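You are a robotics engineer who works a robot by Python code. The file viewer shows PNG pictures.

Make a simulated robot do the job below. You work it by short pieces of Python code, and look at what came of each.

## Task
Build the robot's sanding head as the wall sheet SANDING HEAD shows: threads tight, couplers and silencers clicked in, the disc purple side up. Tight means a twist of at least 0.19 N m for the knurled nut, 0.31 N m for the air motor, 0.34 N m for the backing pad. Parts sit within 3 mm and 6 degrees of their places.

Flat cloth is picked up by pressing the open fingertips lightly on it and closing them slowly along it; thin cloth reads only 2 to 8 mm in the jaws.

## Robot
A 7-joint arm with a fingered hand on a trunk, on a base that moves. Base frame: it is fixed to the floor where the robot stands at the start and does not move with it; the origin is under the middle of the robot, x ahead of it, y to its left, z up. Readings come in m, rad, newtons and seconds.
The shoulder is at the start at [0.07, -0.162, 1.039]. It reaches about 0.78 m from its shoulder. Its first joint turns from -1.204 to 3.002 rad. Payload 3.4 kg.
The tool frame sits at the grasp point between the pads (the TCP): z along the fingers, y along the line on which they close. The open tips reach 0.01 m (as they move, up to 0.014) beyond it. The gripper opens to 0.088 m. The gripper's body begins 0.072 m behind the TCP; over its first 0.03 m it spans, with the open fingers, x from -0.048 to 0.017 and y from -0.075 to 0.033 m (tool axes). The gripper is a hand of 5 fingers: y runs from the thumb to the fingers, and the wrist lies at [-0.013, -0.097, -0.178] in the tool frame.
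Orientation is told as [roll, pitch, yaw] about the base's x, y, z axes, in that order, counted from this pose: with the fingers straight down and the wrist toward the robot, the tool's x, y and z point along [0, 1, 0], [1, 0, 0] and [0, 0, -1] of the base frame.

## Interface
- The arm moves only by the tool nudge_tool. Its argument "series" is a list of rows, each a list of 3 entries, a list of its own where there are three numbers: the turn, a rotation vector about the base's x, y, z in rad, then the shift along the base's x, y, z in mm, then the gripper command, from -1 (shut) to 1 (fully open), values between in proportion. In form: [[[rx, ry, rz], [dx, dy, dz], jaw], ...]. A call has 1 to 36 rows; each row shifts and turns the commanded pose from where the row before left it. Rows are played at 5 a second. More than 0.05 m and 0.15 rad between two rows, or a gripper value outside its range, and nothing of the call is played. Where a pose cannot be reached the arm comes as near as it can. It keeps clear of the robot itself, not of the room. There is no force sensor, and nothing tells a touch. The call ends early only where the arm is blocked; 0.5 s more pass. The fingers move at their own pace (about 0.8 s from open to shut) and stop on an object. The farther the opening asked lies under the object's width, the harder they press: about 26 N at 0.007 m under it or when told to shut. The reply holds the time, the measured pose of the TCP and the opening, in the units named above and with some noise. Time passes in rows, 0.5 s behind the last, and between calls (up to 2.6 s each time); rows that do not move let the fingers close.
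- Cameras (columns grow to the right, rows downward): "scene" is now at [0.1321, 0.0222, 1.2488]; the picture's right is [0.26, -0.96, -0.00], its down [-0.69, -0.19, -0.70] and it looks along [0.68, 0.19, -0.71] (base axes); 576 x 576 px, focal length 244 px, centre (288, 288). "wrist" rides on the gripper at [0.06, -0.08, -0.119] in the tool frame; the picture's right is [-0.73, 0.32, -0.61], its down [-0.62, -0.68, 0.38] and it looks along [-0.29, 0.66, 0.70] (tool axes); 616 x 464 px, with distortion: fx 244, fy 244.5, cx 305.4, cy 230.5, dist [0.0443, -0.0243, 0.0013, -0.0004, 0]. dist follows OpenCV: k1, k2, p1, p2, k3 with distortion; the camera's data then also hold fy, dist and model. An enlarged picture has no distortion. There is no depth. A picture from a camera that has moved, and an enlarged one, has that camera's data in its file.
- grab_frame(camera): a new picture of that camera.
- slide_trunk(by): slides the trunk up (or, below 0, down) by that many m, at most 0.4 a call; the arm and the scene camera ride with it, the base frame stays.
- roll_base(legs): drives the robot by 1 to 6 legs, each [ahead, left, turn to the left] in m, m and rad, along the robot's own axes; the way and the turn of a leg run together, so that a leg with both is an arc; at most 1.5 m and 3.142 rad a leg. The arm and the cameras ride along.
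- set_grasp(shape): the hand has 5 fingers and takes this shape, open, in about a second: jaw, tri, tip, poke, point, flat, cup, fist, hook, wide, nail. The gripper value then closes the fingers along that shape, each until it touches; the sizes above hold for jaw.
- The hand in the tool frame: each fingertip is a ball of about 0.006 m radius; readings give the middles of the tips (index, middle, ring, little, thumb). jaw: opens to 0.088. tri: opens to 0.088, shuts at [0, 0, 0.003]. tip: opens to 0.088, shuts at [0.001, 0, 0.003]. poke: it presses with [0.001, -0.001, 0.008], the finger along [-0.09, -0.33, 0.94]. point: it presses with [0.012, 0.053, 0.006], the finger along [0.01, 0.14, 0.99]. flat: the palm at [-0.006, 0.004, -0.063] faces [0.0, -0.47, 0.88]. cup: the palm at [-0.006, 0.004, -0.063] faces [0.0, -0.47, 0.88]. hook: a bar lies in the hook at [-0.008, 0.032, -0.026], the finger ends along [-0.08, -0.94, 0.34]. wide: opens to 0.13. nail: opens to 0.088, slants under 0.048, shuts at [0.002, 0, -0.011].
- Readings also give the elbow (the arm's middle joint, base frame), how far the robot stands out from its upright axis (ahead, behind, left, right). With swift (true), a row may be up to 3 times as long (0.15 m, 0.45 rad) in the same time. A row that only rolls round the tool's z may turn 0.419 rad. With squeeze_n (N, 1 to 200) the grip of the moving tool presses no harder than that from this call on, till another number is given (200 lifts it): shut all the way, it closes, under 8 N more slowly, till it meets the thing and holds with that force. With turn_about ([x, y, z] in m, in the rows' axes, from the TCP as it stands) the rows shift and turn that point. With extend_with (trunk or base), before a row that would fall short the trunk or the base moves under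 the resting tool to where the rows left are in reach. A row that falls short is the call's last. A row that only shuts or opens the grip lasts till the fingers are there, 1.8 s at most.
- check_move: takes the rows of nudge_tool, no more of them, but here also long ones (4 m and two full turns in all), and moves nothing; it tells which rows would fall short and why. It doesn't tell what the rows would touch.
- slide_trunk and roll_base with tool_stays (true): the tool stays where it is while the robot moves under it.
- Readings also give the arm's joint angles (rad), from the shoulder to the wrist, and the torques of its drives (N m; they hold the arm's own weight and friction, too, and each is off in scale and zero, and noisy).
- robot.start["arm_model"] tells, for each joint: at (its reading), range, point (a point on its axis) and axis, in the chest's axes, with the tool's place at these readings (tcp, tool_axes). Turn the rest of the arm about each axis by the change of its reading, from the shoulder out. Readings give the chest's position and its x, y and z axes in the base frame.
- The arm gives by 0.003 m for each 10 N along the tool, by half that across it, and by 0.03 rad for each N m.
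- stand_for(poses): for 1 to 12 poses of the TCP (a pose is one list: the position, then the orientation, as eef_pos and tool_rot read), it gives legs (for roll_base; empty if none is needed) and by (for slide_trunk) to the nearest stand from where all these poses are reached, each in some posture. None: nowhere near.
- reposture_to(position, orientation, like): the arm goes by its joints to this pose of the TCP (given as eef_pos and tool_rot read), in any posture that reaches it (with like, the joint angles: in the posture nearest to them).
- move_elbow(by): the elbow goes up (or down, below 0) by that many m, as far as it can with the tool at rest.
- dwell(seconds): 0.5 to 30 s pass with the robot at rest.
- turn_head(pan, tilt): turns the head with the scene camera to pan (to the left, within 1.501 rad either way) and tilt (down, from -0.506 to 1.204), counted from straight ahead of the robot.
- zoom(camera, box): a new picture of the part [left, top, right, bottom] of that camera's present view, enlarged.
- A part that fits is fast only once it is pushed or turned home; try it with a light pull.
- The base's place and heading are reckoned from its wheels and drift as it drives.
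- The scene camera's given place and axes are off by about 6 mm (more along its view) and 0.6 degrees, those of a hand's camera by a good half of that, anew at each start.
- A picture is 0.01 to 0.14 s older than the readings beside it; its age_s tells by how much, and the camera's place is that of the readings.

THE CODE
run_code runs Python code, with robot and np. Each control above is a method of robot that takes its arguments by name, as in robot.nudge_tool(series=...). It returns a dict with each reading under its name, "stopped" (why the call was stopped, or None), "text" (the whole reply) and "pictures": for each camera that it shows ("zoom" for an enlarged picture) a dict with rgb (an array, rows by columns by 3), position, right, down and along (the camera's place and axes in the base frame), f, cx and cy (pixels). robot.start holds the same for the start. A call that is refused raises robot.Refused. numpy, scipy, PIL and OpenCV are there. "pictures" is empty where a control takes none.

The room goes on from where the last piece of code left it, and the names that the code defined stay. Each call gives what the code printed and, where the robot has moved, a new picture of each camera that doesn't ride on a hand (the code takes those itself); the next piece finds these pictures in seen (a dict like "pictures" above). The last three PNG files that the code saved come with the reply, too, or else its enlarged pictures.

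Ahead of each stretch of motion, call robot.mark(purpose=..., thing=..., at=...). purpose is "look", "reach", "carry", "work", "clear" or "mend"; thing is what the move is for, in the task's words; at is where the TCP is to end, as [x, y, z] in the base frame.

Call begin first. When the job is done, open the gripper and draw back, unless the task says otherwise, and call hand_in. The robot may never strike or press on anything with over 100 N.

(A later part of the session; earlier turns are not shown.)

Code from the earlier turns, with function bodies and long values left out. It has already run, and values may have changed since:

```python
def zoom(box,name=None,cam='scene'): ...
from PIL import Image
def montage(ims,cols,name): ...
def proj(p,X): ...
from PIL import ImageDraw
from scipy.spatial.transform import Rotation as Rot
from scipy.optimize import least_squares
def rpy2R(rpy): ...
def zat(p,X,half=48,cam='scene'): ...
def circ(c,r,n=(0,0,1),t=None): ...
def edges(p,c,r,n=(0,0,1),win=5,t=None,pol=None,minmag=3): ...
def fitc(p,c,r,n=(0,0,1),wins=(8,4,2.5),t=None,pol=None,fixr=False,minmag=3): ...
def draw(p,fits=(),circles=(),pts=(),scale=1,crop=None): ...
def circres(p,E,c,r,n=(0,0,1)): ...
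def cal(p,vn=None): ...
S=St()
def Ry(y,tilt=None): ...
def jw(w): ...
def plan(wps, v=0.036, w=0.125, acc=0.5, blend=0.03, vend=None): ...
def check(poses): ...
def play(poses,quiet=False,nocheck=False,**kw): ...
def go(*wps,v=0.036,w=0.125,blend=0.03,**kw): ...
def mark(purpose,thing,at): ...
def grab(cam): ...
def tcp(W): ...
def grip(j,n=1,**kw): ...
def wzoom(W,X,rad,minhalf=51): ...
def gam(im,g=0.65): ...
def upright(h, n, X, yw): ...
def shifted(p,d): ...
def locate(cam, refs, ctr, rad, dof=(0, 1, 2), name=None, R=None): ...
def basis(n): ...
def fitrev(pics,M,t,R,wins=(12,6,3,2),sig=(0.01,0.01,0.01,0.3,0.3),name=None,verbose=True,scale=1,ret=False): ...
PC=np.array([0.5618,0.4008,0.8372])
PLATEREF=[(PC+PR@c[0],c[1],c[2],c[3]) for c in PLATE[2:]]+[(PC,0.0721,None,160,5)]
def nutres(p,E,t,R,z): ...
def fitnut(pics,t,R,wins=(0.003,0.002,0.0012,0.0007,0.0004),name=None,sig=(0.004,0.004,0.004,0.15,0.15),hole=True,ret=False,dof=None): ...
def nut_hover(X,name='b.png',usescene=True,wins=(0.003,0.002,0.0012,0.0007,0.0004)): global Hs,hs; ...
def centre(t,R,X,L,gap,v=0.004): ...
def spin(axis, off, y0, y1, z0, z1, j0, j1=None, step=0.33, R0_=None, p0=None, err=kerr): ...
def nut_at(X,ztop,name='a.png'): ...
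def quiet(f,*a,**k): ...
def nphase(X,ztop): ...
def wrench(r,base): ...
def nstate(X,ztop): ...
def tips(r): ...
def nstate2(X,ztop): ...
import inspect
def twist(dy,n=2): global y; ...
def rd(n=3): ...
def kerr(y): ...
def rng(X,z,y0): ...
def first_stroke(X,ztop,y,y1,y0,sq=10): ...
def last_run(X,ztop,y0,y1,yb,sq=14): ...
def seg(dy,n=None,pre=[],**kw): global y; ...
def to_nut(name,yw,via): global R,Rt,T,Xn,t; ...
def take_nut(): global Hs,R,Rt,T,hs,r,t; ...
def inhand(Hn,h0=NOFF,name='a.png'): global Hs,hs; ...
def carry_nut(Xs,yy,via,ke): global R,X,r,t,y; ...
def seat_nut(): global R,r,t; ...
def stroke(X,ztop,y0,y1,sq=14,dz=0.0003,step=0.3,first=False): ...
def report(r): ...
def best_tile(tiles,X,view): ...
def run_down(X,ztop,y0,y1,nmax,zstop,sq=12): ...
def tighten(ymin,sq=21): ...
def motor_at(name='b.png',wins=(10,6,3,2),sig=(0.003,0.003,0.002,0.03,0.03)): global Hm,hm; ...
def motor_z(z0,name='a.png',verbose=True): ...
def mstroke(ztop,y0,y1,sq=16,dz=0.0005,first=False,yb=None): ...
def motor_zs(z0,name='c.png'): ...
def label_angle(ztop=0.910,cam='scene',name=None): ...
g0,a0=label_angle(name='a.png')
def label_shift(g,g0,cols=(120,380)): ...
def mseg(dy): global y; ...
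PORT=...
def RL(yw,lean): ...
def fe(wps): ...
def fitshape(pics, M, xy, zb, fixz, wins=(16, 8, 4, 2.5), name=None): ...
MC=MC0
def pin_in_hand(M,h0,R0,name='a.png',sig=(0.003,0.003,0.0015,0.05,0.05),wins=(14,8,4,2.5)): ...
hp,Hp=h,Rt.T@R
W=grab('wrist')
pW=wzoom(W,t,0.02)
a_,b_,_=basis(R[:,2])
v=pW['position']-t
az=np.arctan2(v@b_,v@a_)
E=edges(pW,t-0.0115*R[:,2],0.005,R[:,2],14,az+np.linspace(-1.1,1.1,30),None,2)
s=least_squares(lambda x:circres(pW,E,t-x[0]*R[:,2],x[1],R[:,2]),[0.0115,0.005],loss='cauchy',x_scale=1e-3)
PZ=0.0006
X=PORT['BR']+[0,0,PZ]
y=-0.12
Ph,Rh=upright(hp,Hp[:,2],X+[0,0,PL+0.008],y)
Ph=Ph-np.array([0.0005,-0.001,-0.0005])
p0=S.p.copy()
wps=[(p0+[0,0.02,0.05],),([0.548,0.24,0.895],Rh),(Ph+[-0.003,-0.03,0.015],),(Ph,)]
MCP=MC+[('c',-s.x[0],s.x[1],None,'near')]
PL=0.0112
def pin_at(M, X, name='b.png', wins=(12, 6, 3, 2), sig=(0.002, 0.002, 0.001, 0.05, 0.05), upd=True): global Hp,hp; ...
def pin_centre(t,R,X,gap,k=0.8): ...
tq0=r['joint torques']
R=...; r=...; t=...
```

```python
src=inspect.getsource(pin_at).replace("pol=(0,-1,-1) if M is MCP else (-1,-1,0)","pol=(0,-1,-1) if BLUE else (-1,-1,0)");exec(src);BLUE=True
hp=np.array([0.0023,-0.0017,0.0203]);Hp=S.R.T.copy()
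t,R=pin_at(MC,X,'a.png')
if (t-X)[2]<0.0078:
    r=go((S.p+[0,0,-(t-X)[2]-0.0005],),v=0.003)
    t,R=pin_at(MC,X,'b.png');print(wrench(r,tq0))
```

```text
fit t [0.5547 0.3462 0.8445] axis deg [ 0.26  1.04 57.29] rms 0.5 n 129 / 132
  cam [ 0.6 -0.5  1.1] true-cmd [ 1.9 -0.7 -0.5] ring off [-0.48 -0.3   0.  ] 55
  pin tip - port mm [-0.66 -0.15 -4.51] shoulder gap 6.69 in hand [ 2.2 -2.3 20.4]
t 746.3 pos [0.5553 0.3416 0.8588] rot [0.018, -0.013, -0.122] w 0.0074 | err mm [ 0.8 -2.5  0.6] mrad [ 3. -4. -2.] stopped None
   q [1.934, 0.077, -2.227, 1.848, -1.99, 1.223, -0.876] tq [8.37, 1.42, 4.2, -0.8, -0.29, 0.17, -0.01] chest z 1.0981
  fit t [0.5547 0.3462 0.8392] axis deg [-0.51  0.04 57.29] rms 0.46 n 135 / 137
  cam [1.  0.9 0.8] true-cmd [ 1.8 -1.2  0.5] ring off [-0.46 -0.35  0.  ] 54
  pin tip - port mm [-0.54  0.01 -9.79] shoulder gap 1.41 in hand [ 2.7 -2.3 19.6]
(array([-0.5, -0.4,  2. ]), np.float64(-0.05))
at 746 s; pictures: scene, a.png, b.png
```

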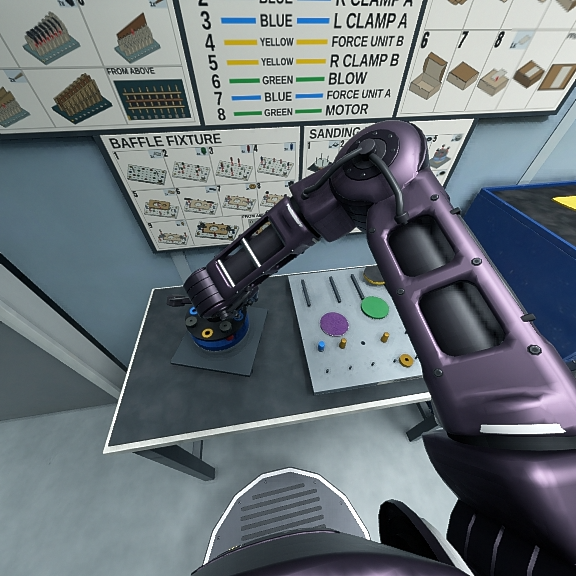

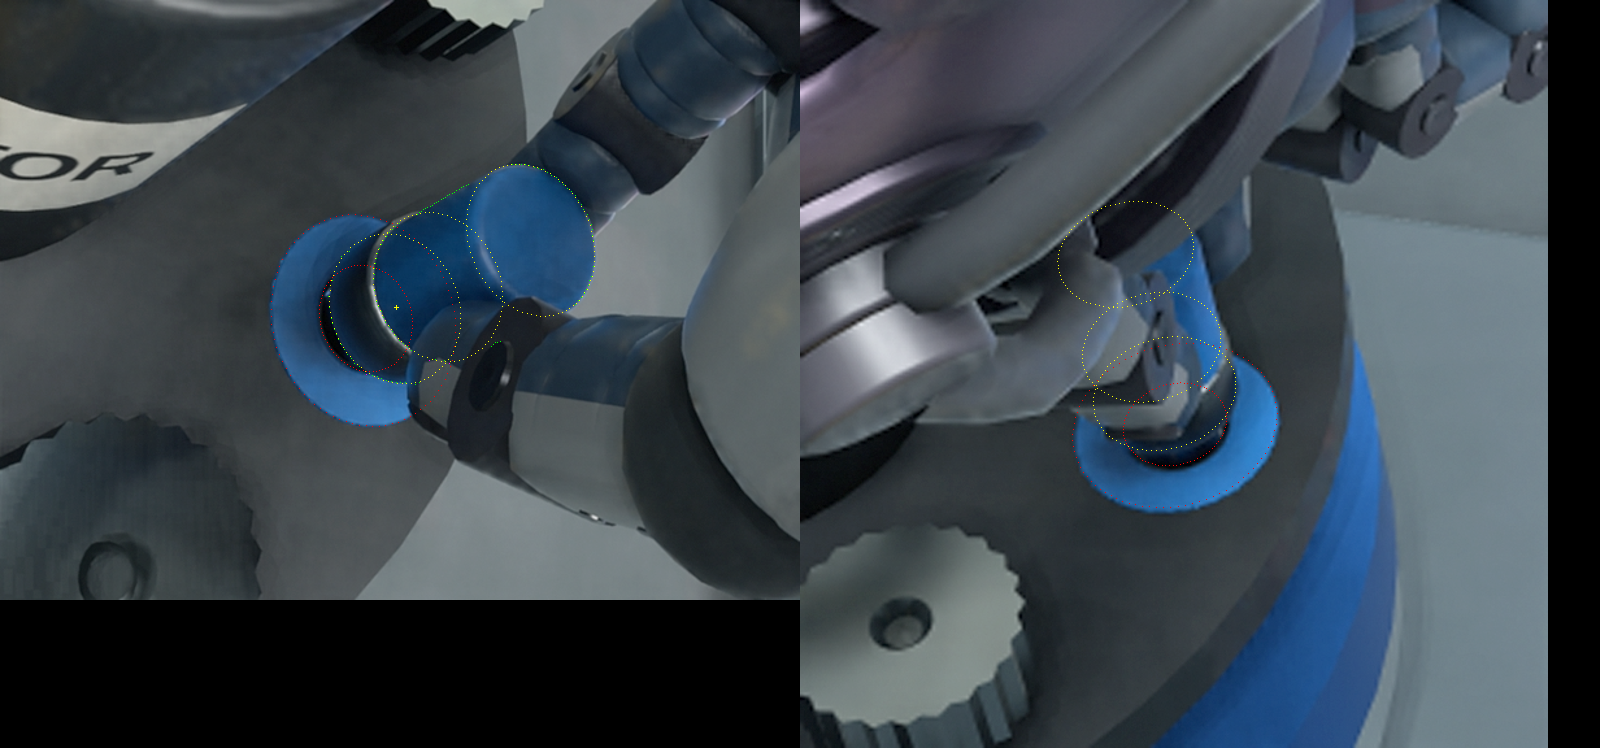

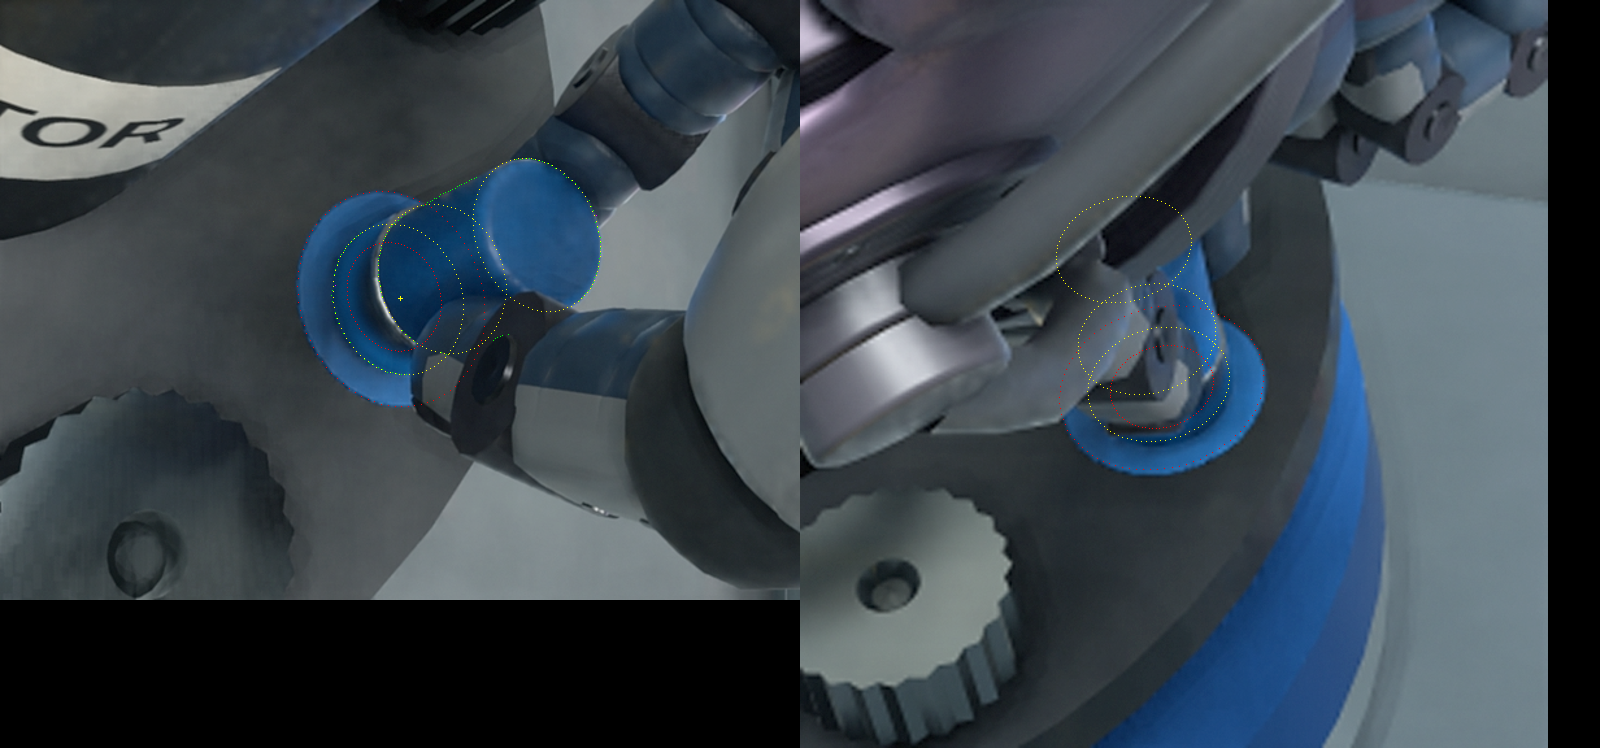

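```python
def gap_of(M,X,g0=0.001,name='a.png'):
    W,dW=locate('wrist',PLATEREF,PC,0.075);T,Rt=tcp(W);p0=wzoom(W,X+[0,0,0.008]-dW,0.02);pol=(0,-1,-1) if BLUE else (-1,-1,0)
    f=fitc(shifted(p0,dW),X,0.0115,wins=(10,5,2.5),fixr=True,pol=pol);ro=f['c']-X if f and f['n']>25 and np.linalg.norm(f['c']-X)<0.002 else np.zeros(3)
    dW=dW-ro;pW=shifted(p0,dW);T=T+dW
    t,R=fitrev([pW],M,X+[0,0,g0],np.eye(3),wins=(12,6,3,2),sig=(0.00002,0.00002,0.003,0.0003,0.0003),name=name,scale=1.3,verbose=False)
    r=S.last;print('  gap mm',round((t-X)[2]*1000,2),'xy',np.round((t-X)[:2]*1000,2),'tilt',np.round(np.degrees(R[:2,2]),1),'in hand',np.round(Rt.T@(t-T)*1000,1),'true-cmd',np.round((T-S.p)*1000,1),np.round(np.array(r['fingertips'])[[0,4]]*1000,1).tolist(),wrench(r,tq0))
    return (t-X)[2],Rt.T@(t-T)
g,h=gap_of(MC,X)
mark('work','coupler',X+[0,0,0.018])
r=play([(S.p+S.R@[0.001,0,0],S.R,-1)],squeeze_n=11,quiet=True)
r=go((S.p+[0,0,-0.0025],),v=0.002,quiet=True)
g,h=gap_of(MC,X,g,'b.png')
```

```text
gap mm 1.39 xy [-0.72 -0.01] tilt [-0. -0.] in hand [ 2.7 -2.4 19.6] true-cmd [ 1.9 -1.2  0.5] [[1.9, 8.0, 3.9], [0.5, -11.7, 2.5]] (array([-0.5, -0.4,  2. ]), np.float64(-0.05))
  gap mm -0.15 xy [0.   0.02] tilt [-0.  0.] in hand [ 5.5 -4.3 17.7] true-cmd [ 3.9 -5.1 -0.4] [[1.9, 4.6, 1.1], [-2.6, -1.4, -1.4]] (array([ 8.1, -7.8, -1.1]), np.float64(0.04))
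at 748 s; pictures: scene, a.png, b.png
```

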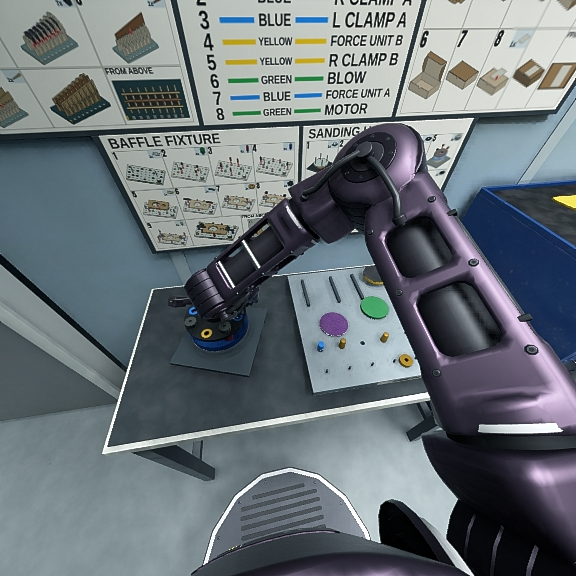

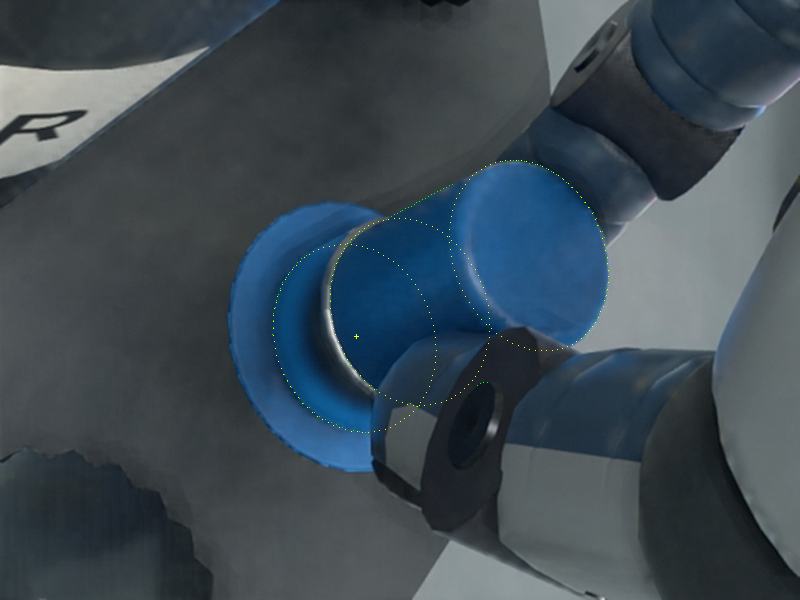

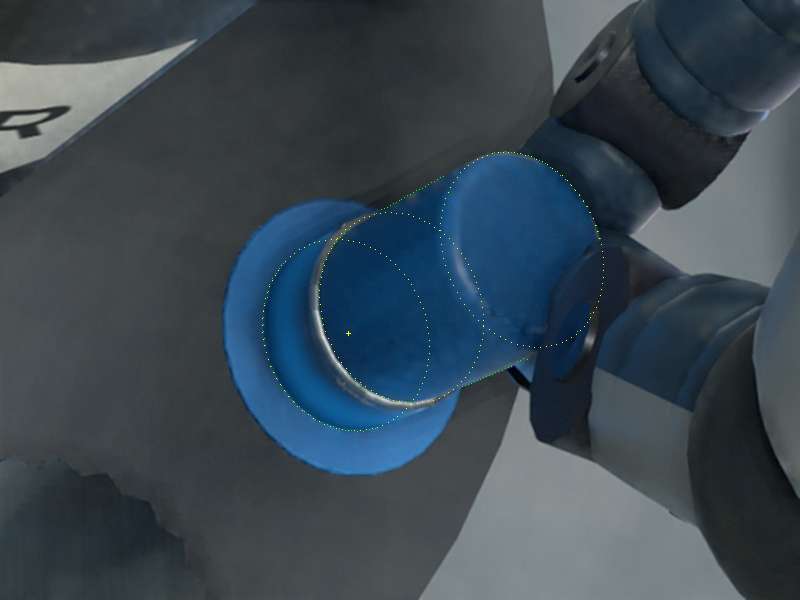

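```python
r=grip(jw(0.03),squeeze_n=6)
g,h=gap_of(MC,X,0.0005,'a.png')
SF,dS=locate('scene',PLATEREF,PC,0.075,dof=(0,1));pS=shifted(cal(zat(SF,X+[0,0,0.008],12)),dS)
gam(draw(pS,circles=[(X+[0,0,m[1]],m[2],np.array([0,0,1.])) for m in MC if m[0]=='c']+[(X,0.0115,np.array([0,0,1.]))],scale=1.5),0.7).save('b.png')
```

```text
t 749.3 pos [0.5559 0.3439 0.8555] rot [0.016, -0.014, -0.125] w 0.031 | err mm [ 1.2 -1.2 -0.3] mrad [ 1. -5. -5.] stopped None
   q [1.925, 0.072, -2.229, 1.838, -1.993, 1.223, -0.874] tq [9.22, 1.91, 4.59, -1.56, -0.43, 0.28, 0.0] chest z 1.0986
  gap mm -0.3 xy [-0.   -0.02] tilt [-0.  0.] in hand [ 1.2 -1.6 17.3] true-cmd [ 1.8 -0.6 -1. ] [[0.1, 21.9, 2.8], [0.4, -22.7, 3.4]] (array([-0.5, -0.1,  0.2]), np.float64(-0.05))
at 749 s; pictures: scene, a.png, b.png
```

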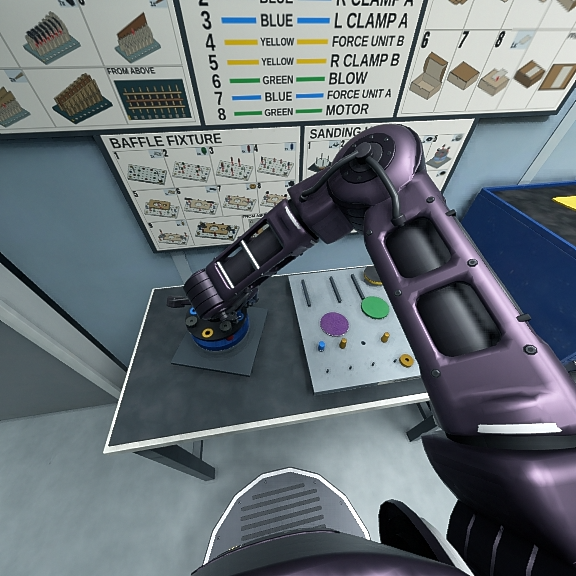

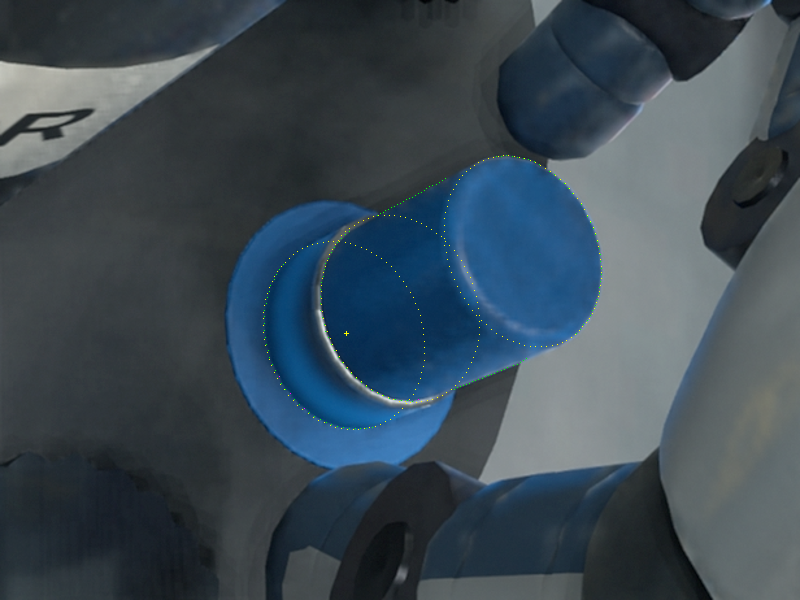

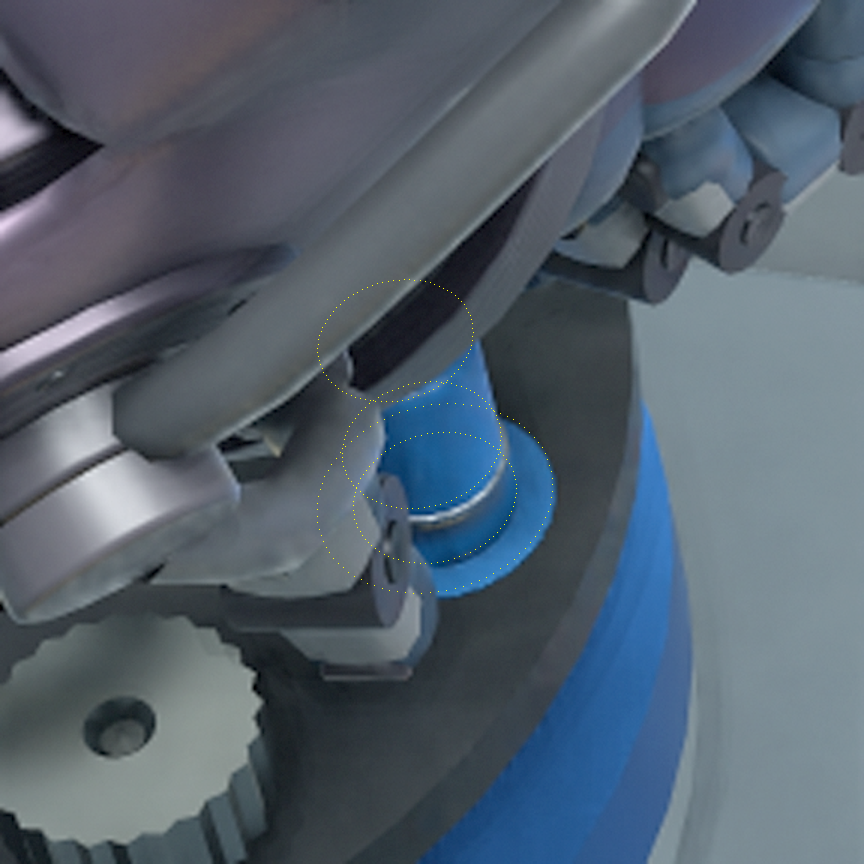

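```python
tq0=r['joint torques']
P=S.p+S.R@np.array([h[0]-0.0003,h[1]+0.001,0])
r=play([(P,S.R,jw(0.03)),(P,S.R,-1)],squeeze_n=5,quiet=True)
g,h=gap_of(MC,X,0.0,'a.png')
r=go((S.p+[0,0,0.005],),v=0.002,quiet=True)
g,h=gap_of(MC,X,0.001,'b.png')
```

```text
gap mm -0.22 xy [ 0.09 -0.  ] tilt [-0.  0.] in hand [ 1.3 -1.6 17.2] true-cmd [ 2.4 -1.6 -1. ] [[1.1, 9.7, 4.3], [0.2, -13.5, 3.3]] (array([ 0.9, -0.6, -1.2]), np.float64(0.01))
  gap mm 4.46 xy [-0.    1.04] tilt [0. 0.] in hand [ 1.8 -1.6 17.2] true-cmd [ 2.3 -1.1 -1.3] [[2.1, 9.6, 4.2], [-0.4, -11.5, 2.0]] (array([-0.2, -0.9, -1.3]), np.float64(-0.02))
at 752 s; pictures: scene, a.png, b.png
```

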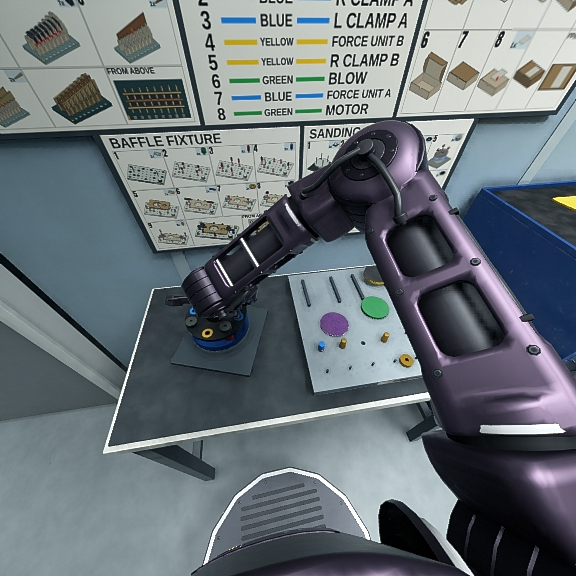

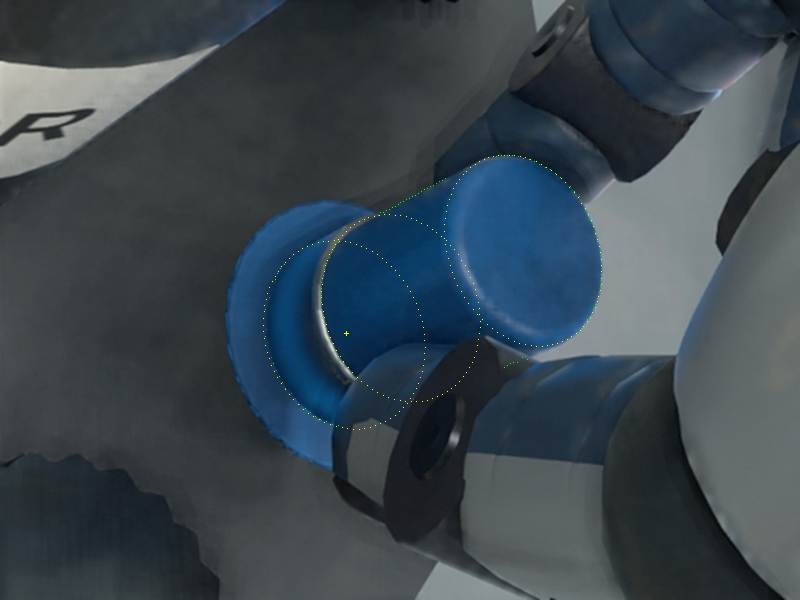

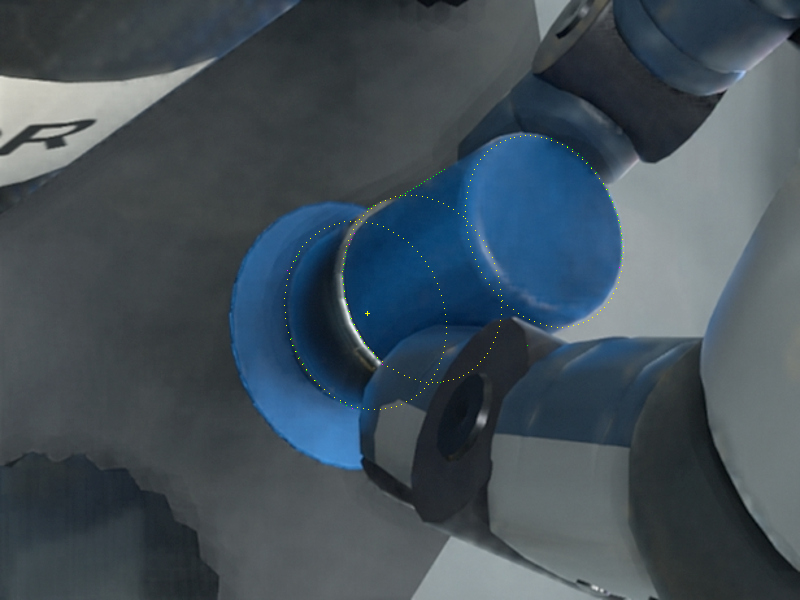

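```python
mark('mend','coupler',X+[0,0,0.018])
hp=h.copy();Hp=S.R.T.copy()
r=go((S.p+[0,-0.0005,0.0098],),v=0.005,quiet=True)
t,R=pin_at(MCP,X,'a.png')
b=t-PL*R[:,2];e=(b-X)
def pin_in(t,R,X,M):
    global hp,Hp
    e=t-PL*R[:,2]-X;g=(t-X)[2]
    r=go((S.p+[-e[0]*0.9,-e[1]*0.9,-max(0,e[2]-0.0007)],),(S.p+[-e[0]*0.9,-e[1]*0.9,-g+0.006],),v=0.003,blend=0.0005,quiet=True)
    t,R=pin_at(M,X,'b.png')
    if (t-X)[2]<0.0075 and R[2,2]>np.cos(np.radians(5)):
        r=go((S.p+[0,0,-(t-X)[2]-0.0003],),v=0.003,quiet=True)
        return gap_of(M,X,0.0005,'c.png')
if np.linalg.norm(e[:2])<0.0018: g,h=pin_in(t,R,X,MC)
```

```text
fit t [0.5552 0.3467 0.8522] axis deg [-0.52  0.91 57.29] rms 0.38 n 161 / 163
  cam [ 1.4  0.1 -0.9] true-cmd [ 2.1 -1.2 -1.3] ring off [-0.45 -0.31  0.  ] 57
  pin tip - port mm [0.   0.36 3.24] shoulder gap 14.44 in hand [ 1.9 -1.5 17. ]
  fit t [0.5519 0.3481 0.8529] axis deg [-4.26  6.12 56.81] rms 0.82 n 52 / 54
  cam [0.  1.2 0.8] true-cmd [ 2.  -2.4 -0.9] ring off [-0.43 -0.23  0.  ] 56
  pin tip - port mm [-2.56  0.72  4.03] shoulder gap 15.13 in hand [ 4.6 -5.   8.4]
Traceback (most recent call last):
  File "code186", line 15, in <module>
    if np.linalg.norm(e[:2])<0.0018: g,h=pin_in(t,R,X,MC)
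                                     ^^^
TypeError: cannot unpack non-iterable NoneType object
at 755 s; pictures: scene, a.png, b.png
```

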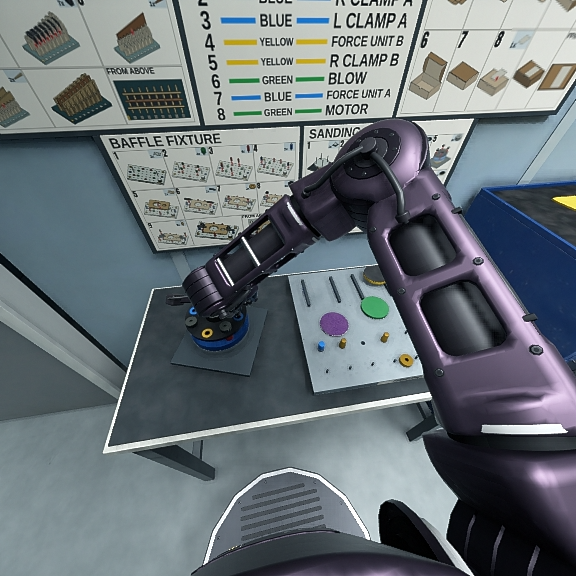

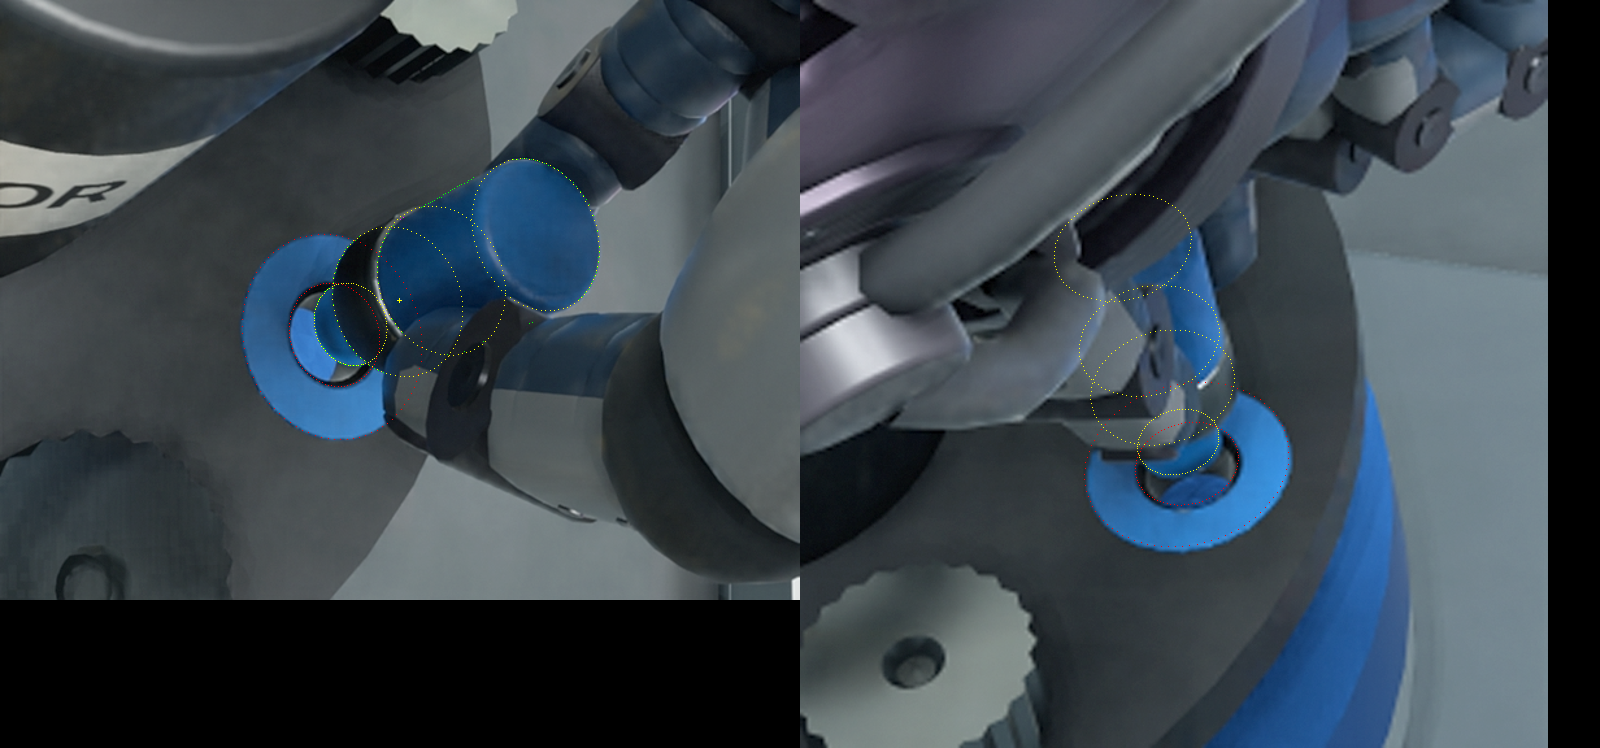

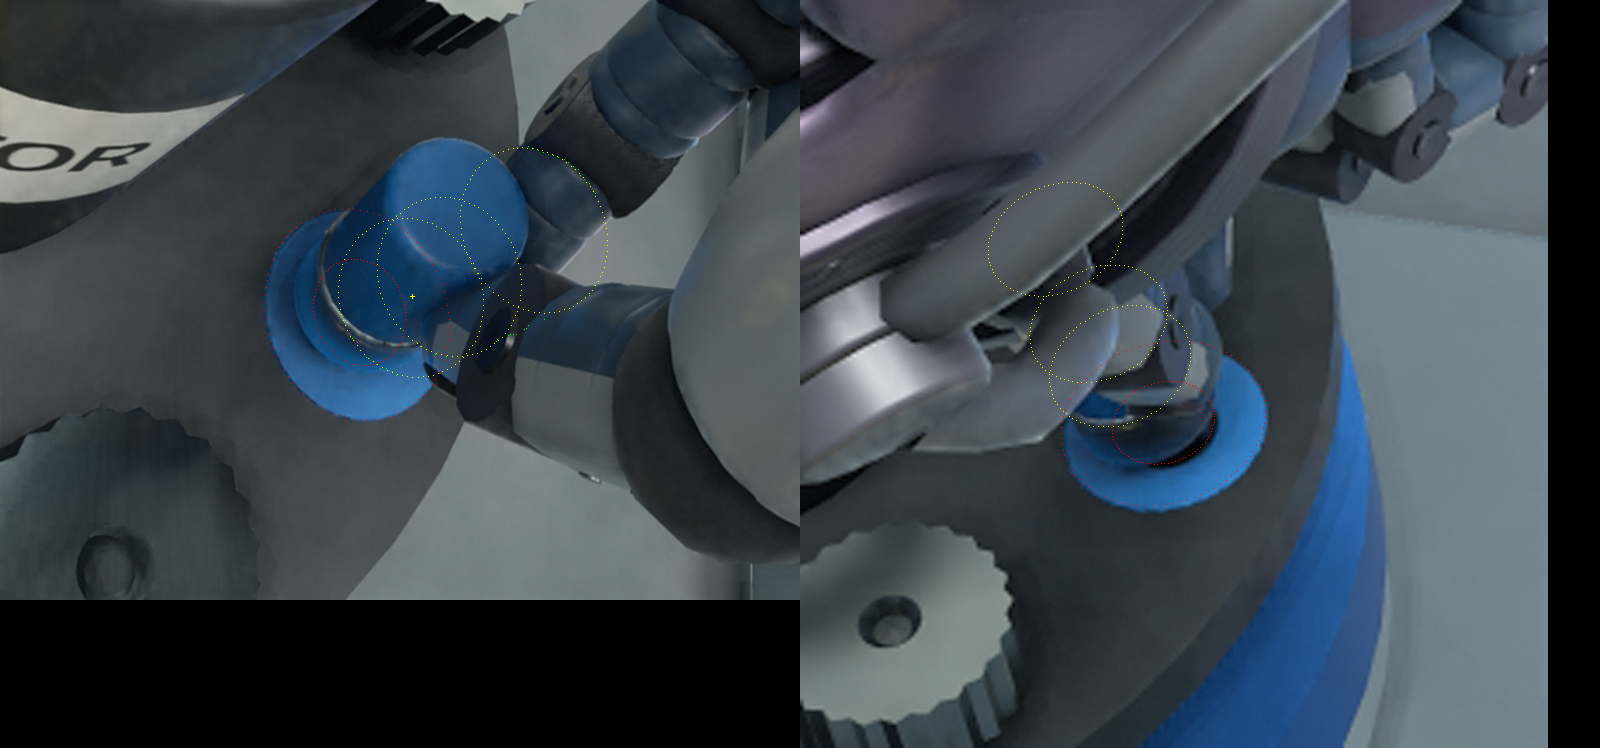

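```python
W,dW=locate('wrist',PLATEREF,PC,0.075);dW=dW+[0.00045,0.0003,0];T,Rt=tcp(W);T=T+dW;pW=shifted(wzoom(W,X+[0,0,0.012]-dW,0.02),dW)
best=None
for tilt in (8,12,16,20):
    for g_ in (0.003,0.005,0.007):
        n=np.array([0,0,1.])*np.cos(np.radians(tilt))+Rt[:,0]*np.sin(np.radians(tilt));R0=Rot.from_rotvec(np.cross([0,0,1],n)).as_matrix()
        import io,contextlib
        s_=io.StringIO()
        try:
            with contextlib.redirect_stdout(s_):t1,R1=fitrev([pW],MC,X+(g_+0.002)*n-[0,0,0.002],R0,wins=(20,12,6,3),sig=(0.003,0.003,0.003,0.2,0.2))
        except Exception as e:continue
        n_=int(s_.getvalue().split(' n ')[1].split('/')[0])
        if best is None or n_>best[0]:best=(n_,t1,R1,s_.getvalue())
print(best[3]);t,R=fitrev([pW],MC,best[1],best[2],wins=(3,2),name='a.png',scale=1.6)
print('shoulder',np.round((t-X)*1000,1),'pin tip',np.round((t-PL*R[:,2]-X)*1000,1),'in hand',np.round(Rt.T@(t-T)*1000,1),S.last['fingertips'],wrench(S.last,tq0))
```

```text
fit t [0.5553 0.3476 0.841 ] axis deg [ 0.25 11.38 56.15] rms 0.43 n 139 / 152

  fit t [0.5553 0.3476 0.841 ] axis deg [ 0.2  11.37 56.16] rms 0.44 n 145 / 148
shoulder [-0.   1.4  3.2] pin tip [-0.1 -0.8 -7.7] in hand [ 4.2 -1.7 20.3] [[0.0008, 0.0045, 0.001], [-0.007, -0.003, -0.0459], [-0.0201, -0.0045, -0.053], [-0.0313, -0.0054, -0.0574], [-0.0007, -0.0071, 0.0012]] (array([ 1. , -0.5, -0.4]), np.float64(-0.03))
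at 755 s; pictures: a.png
```

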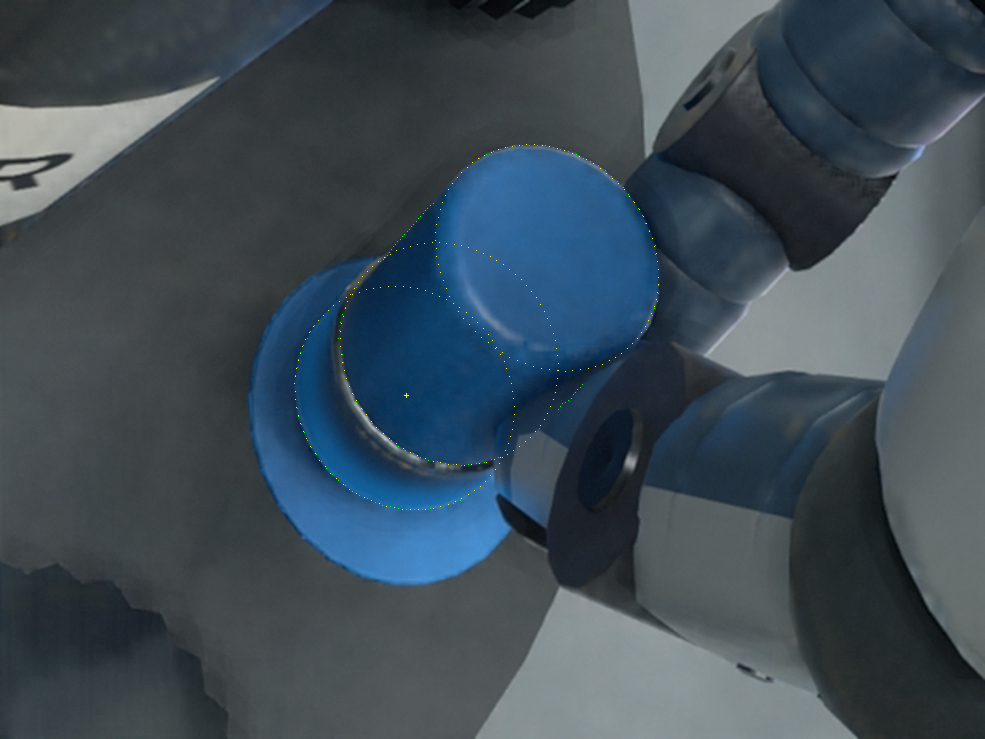

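```python
play([(S.p,S.R,jw(0.026))],quiet=True)
r=go((S.p+[-0.0005,0.001,0.0135],Ry(y)),v=0.006)
g,h=gap_of(MC,X,0.0,'a.png')
W,dW=locate('wrist',PLATEREF,PC,0.075);dW=dW+[0.00045,0.0003,0];pW=shifted(wzoom(W,X+[0,0,0.012]-dW,0.02),dW)
t,R=fitrev([pW],MC,X,np.eye(3),wins=(20,12,6,3,2),sig=(0.002,0.002,0.002,0.1,0.1),name='b.png',scale=1.3);print(np.round((t-X)*1000,2))
```

```text
t 761.8 pos [0.5645 0.3221 0.8628] rot [2.672, 0.766, 1.223] w 0.0225 | err mm [ 10.8 -24.1 -12.8] mrad [1833. 1386. -381.] stopped stopped in row 22: the arm was blocked; the commanded pose is now the measured one
   q [0.625, 0.592, -1.021, 1.349, -0.351, 0.799, -2.323] tq [8.52, -6.15, 3.86, 8.92, 0.31, 0.66, -0.12] chest z 1.0997
clock: 761.8
eef_pos: [0.5645, 0.3221, 0.8628]
tool_rot: [2.672, 0.766, 1.223]
width: 0.0225
shape: tip
fingertips: [[0.0013, 0.0128, 0.0026], [-0.0065, -0.0054, -0.042], [-0.0215, -0.0061, -0.0457], [-0.0307, -0.0063, -0.0521], [-0.0004, -0.0182, 0.0018]]
joint angles: [0.625, 0.592, -1.021, 1.349, -0.351, 0.799, -2.323]
joint torques: [8.52, -6.15, 3.86, 8.92, 0.31, 0.66, -0.12]
elbow: [0.3876, -0.047, 0.8887]
joints allow a turn about the tool's z of: [0.698, -0.873]
trunk travel left (down, up): [-0.585, 0.355]
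robot x, y, heading: [0.0821, 0.2055, 0.235]
stands out: [0.541, 0.261, 0.261, 0.394]
chest position: [0.0816, 0.1979, 1.0997]
chest axes: [[0.9721, 0.2347, -0.0005], [-0.2347, 0.9721, 0.0046], [0.0016, -0.0043, 1.0]]
head pan, tilt: [-0.201, 0.822]
stopped in row 22: the arm was blocked; the commanded pose is now the measured one
Traceback (most recent call last):
  File "code188", line 3, in <module>
    r=go((S.p+[-0.0005,0.001,0.0135],Ry(y)),v=0.006)
  File "code20", line 73, in go
    def go(*wps,v=0.036,w=0.125,blend=0.03,**kw): return play(plan(wps,v=v,w=w,blend=blend),**kw)
                                                         ~~~~^^^^^^^^^^^^^^^^^^^^^^^^^^^^^^^^^^^^
  File "code20", line 70, in play
    show(r);print(r['text']);S.p=np.array(r['eef_pos']);S.R=rpy2R(r['tool_rot']);raise RuntimeError('stopped')
                                                                                 ^^^^^^^^^^^^^^^^^^^^^^^^^^^^^
RuntimeError: stopped
at 762 s; pictures: scene
```

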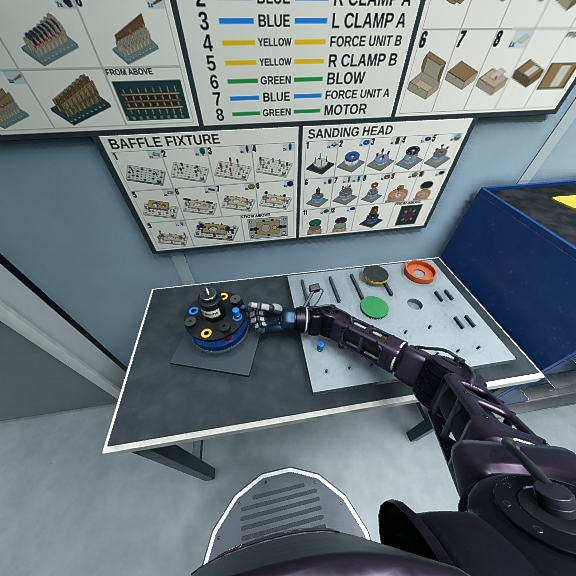

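```python
R0=np.array([[0,1,0],[1,0,0],[0,0,-1.]])
r=S.last;S.R=rpy2R(r['tool_rot']);S.p=np.array(r['eef_pos']);print(np.round(S.R,3));print('wrist',S.p+S.R@[-0.013,-0.097,-0.178],'cam',S.p+S.R@[0.06,-0.08,-0.119])
SF=grab('scene');W=grab('wrist');print(np.round(tcp(W)[1],3))
montage([gam(Image.fromarray(zoom(b)['rgb']),0.7) for b in ([180,270,300,390],[280,280,400,400],[370,300,520,450])],3,'a.png')
gam(Image.fromarray(W['rgb']),0.75).save('b.png')
```

```text
[[ 0.945  0.246 -0.215]
 [-0.009  0.678  0.735]
 [ 0.326 -0.693  0.643]]
wrist [0.5666 0.1256 0.8114] cam [0.6271 0.1798 0.8613]
[[ 0.946  0.243 -0.215]
 [-0.008  0.678  0.735]
 [ 0.325 -0.693  0.644]]
at 762 s; pictures: a.png, b.png
```

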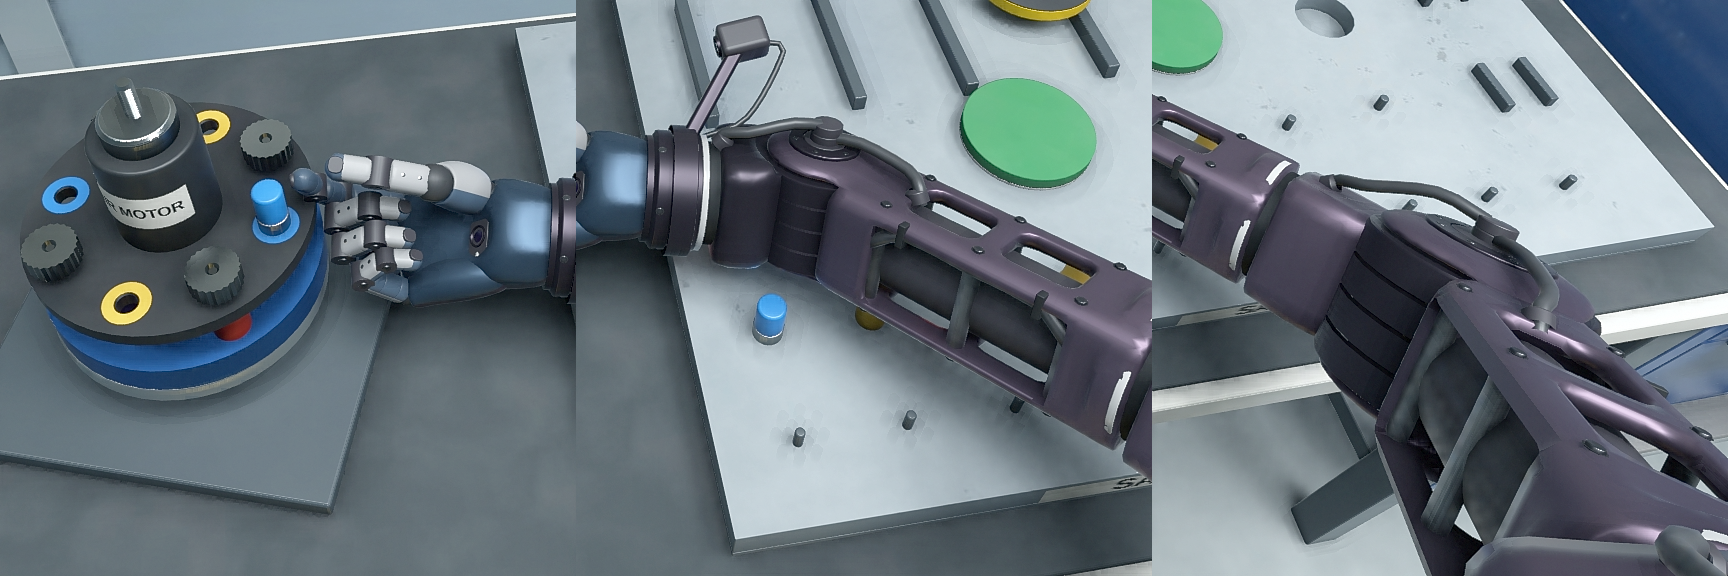

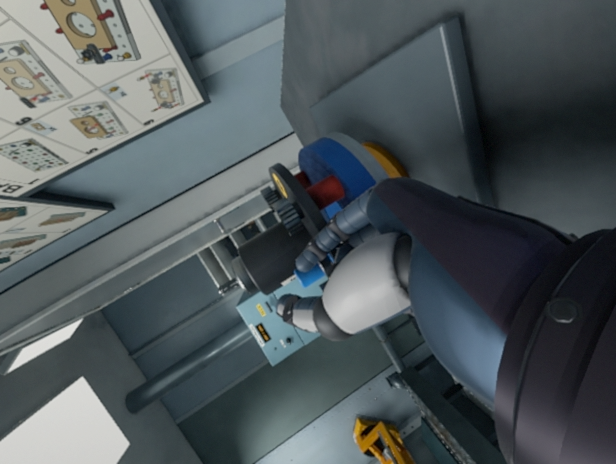

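```python
SF,dS=locate('scene',PLATEREF,PC,0.075,dof=(0,1));print('scene shift',np.round(dS*1000,1),'label',label_shift(label_angle()[0],g0))
y=-0.12;Rg=Ry(y);print('angle',np.linalg.norm(Rot.from_matrix(Rg@S.R.T).as_rotvec()),Rot.from_matrix(Rg@S.R.T).as_rotvec())
Pend=X+[0,-0.02,0.065]
wps=[(S.p+[0,-0.018,0.04],),(Pend+[0,-0.012,0.01],Rg)]
rows=plan(wps,v=0.012,w=0.12,blend=0.005);print(len(rows),check(rows))
pts={'wrist':[-0.013,-0.097,-0.178],'cam':[0.06,-0.08,-0.119],'k1':[0.02,0.04,-0.06],'k2':[-0.048,0.035,-0.07],'th':[0.01,-0.045,-0.04],'b1':[0.017,0.033,-0.1],'b2':[0.017,-0.075,-0.1]}
for p_,R_,j in rows[::2]:
    o=[]
    for k,v in pts.items():
        q=p_+R_@v;o.append('%s r%.0f z%.0f'%(k,np.linalg.norm(q[:2]-PC[:2])*1000,q[2]*1000))
    print(' | '.join(o))
```

```text
scene shift [-0.9  0.7 -0. ] label (np.float64(-15.25), 0.92)
angle 2.3293173416699307 [-1.8327 -1.3862  0.3811]
26 None
wrist r276 z814 | cam r232 z864 | k1 r107 z806 | k2 r109 z781 | th r140 z874 | b1 r140 z784 | b2 r206 z859
wrist r285 z833 | cam r240 z883 | k1 r115 z825 | k2 r117 z799 | th r149 z893 | b1 r148 z803 | b2 r214 z878
wrist r294 z857 | cam r247 z907 | k1 r124 z844 | k2 r127 z818 | th r156 z913 | b1 r158 z824 | b2 r222 z900
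wrist r298 z897 | cam r240 z943 | k1 r133 z857 | k2 r141 z825 | th r152 z926 | b1 r171 z843 | b2 r219 z927
wrist r295 z939 | cam r226 z977 | k1 r140 z871 | k2 r154 z835 | th r145 z938 | b1 r180 z866 | b2 r210 z954
wrist r283 z979 | cam r205 z1008 | k1 r143 z887 | k2 r165 z850 | th r137 z949 | b1 r183 z891 | b2 r196 z978
wrist r263 z1016 | cam r178 z1033 | k1 r143 z904 | k2 r173 z869 | th r127 z957 | b1 r181 z917 | b2 r179 z999
wrist r238 z1049 | cam r147 z1052 | k1 r139 z920 | k2 r177 z889 | th r117 z963 | b1 r173 z942 | b2 r159 z1015
wrist r209 z1074 | cam r116 z1062 | k1 r131 z936 | k2 r177 z911 | th r108 z966 | b1 r160 z964 | b2 r138 z1025
wrist r180 z1091 | cam r88 z1065 | k1 r120 z950 | k2 r173 z933 | th r99 z966 | b1 r142 z984 | b2 r119 z1030
wrist r155 z1099 | cam r71 z1059 | k1 r106 z961 | k2 r164 z954 | th r93 z963 | b1 r120 z999 | b2 r106 z1029
wrist r139 z1097 | cam r72 z1045 | k1 r91 z969 | k2 r151 z972 | th r89 z958 | b1 r96 z1009 | b2 r100 z1021
wrist r136 z1092 | cam r79 z1033 | k1 r81 z972 | k2 r142 z982 | th r87 z953 | b1 r81 z1013 | b2 r99 z1014
at 762 s; pictures: scene, 2595_zoom.png, 2597_zoom.png, 2598_zoom.png
```

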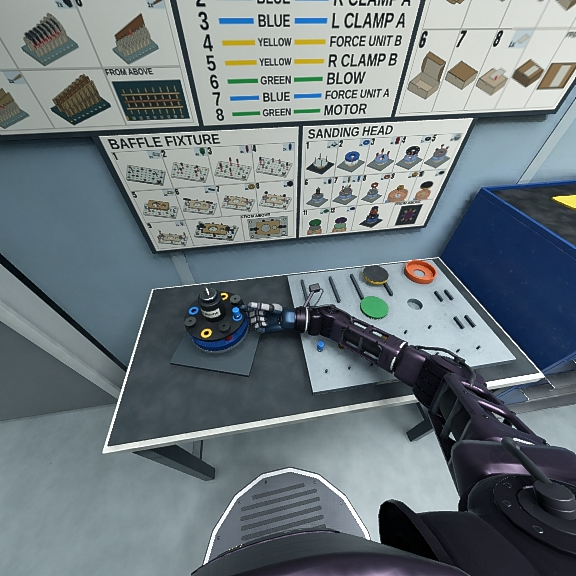

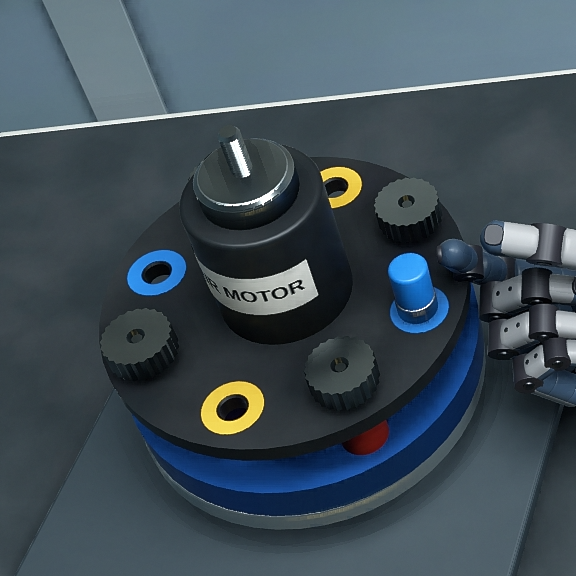

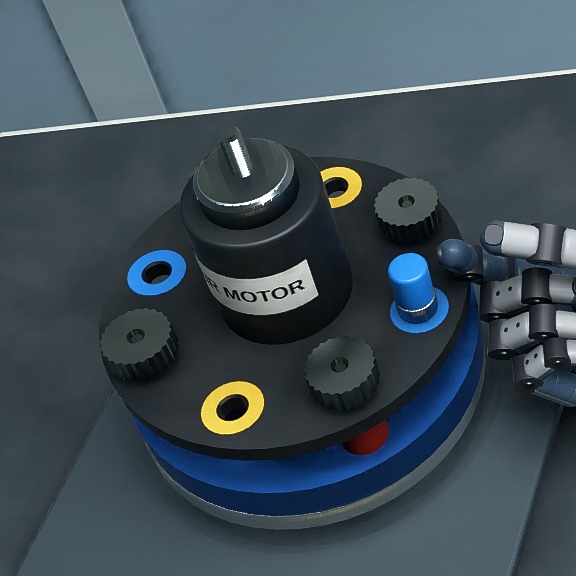

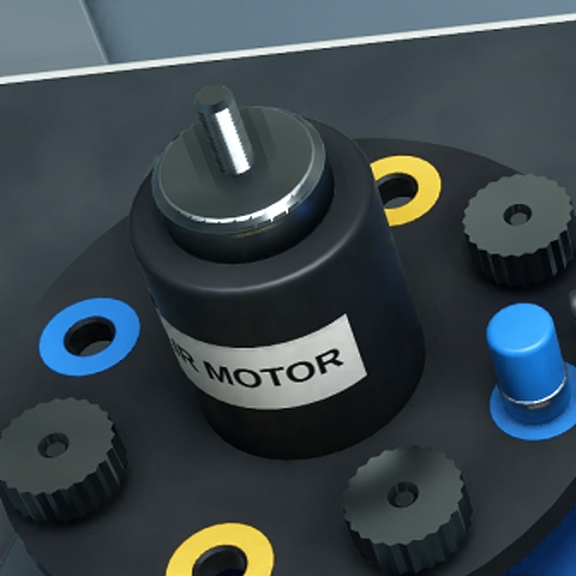

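```python
def rpy2R(rpy): return Rot.from_euler('xyz',rpy).as_matrix()@np.array([[0,1,0],[1,0,0],[0,0,-1.]])
_play=play
def play(poses,**kw):
    Re=poses[-1][1];assert Re[2,2]<-0.8 and abs(np.linalg.det(Re)-1)<1e-3,'hand would not point down'
    assert all(0.755<p_[2]<1.08 and 0.44<p_[0]<0.85 for p_,_,_ in poses),'outside the work space'
    return _play(poses,**kw)
mark('mend','coupler',Pend)
r=play(rows)
SF=grab('scene')
montage([gam(Image.fromarray(zoom(b)['rgb']),0.7) for b in ([290,270,400,400],[370,250,520,400])],2,'a.png')
```

```text
t 767.2 pos [0.5553 0.3203 0.9171] rot [-0.005, 0.026, -0.125] w 0.0271 | err mm [-0.   6.1  4.3] mrad [-2. 26. -5.] stopped None
   q [2.072, 0.176, -2.162, 1.915, -1.831, 1.243, -1.021] tq [9.02, 0.98, 4.29, -1.75, -0.52, 0.33, 0.03] chest z 1.0994
at 767 s; pictures: scene, a.png
```

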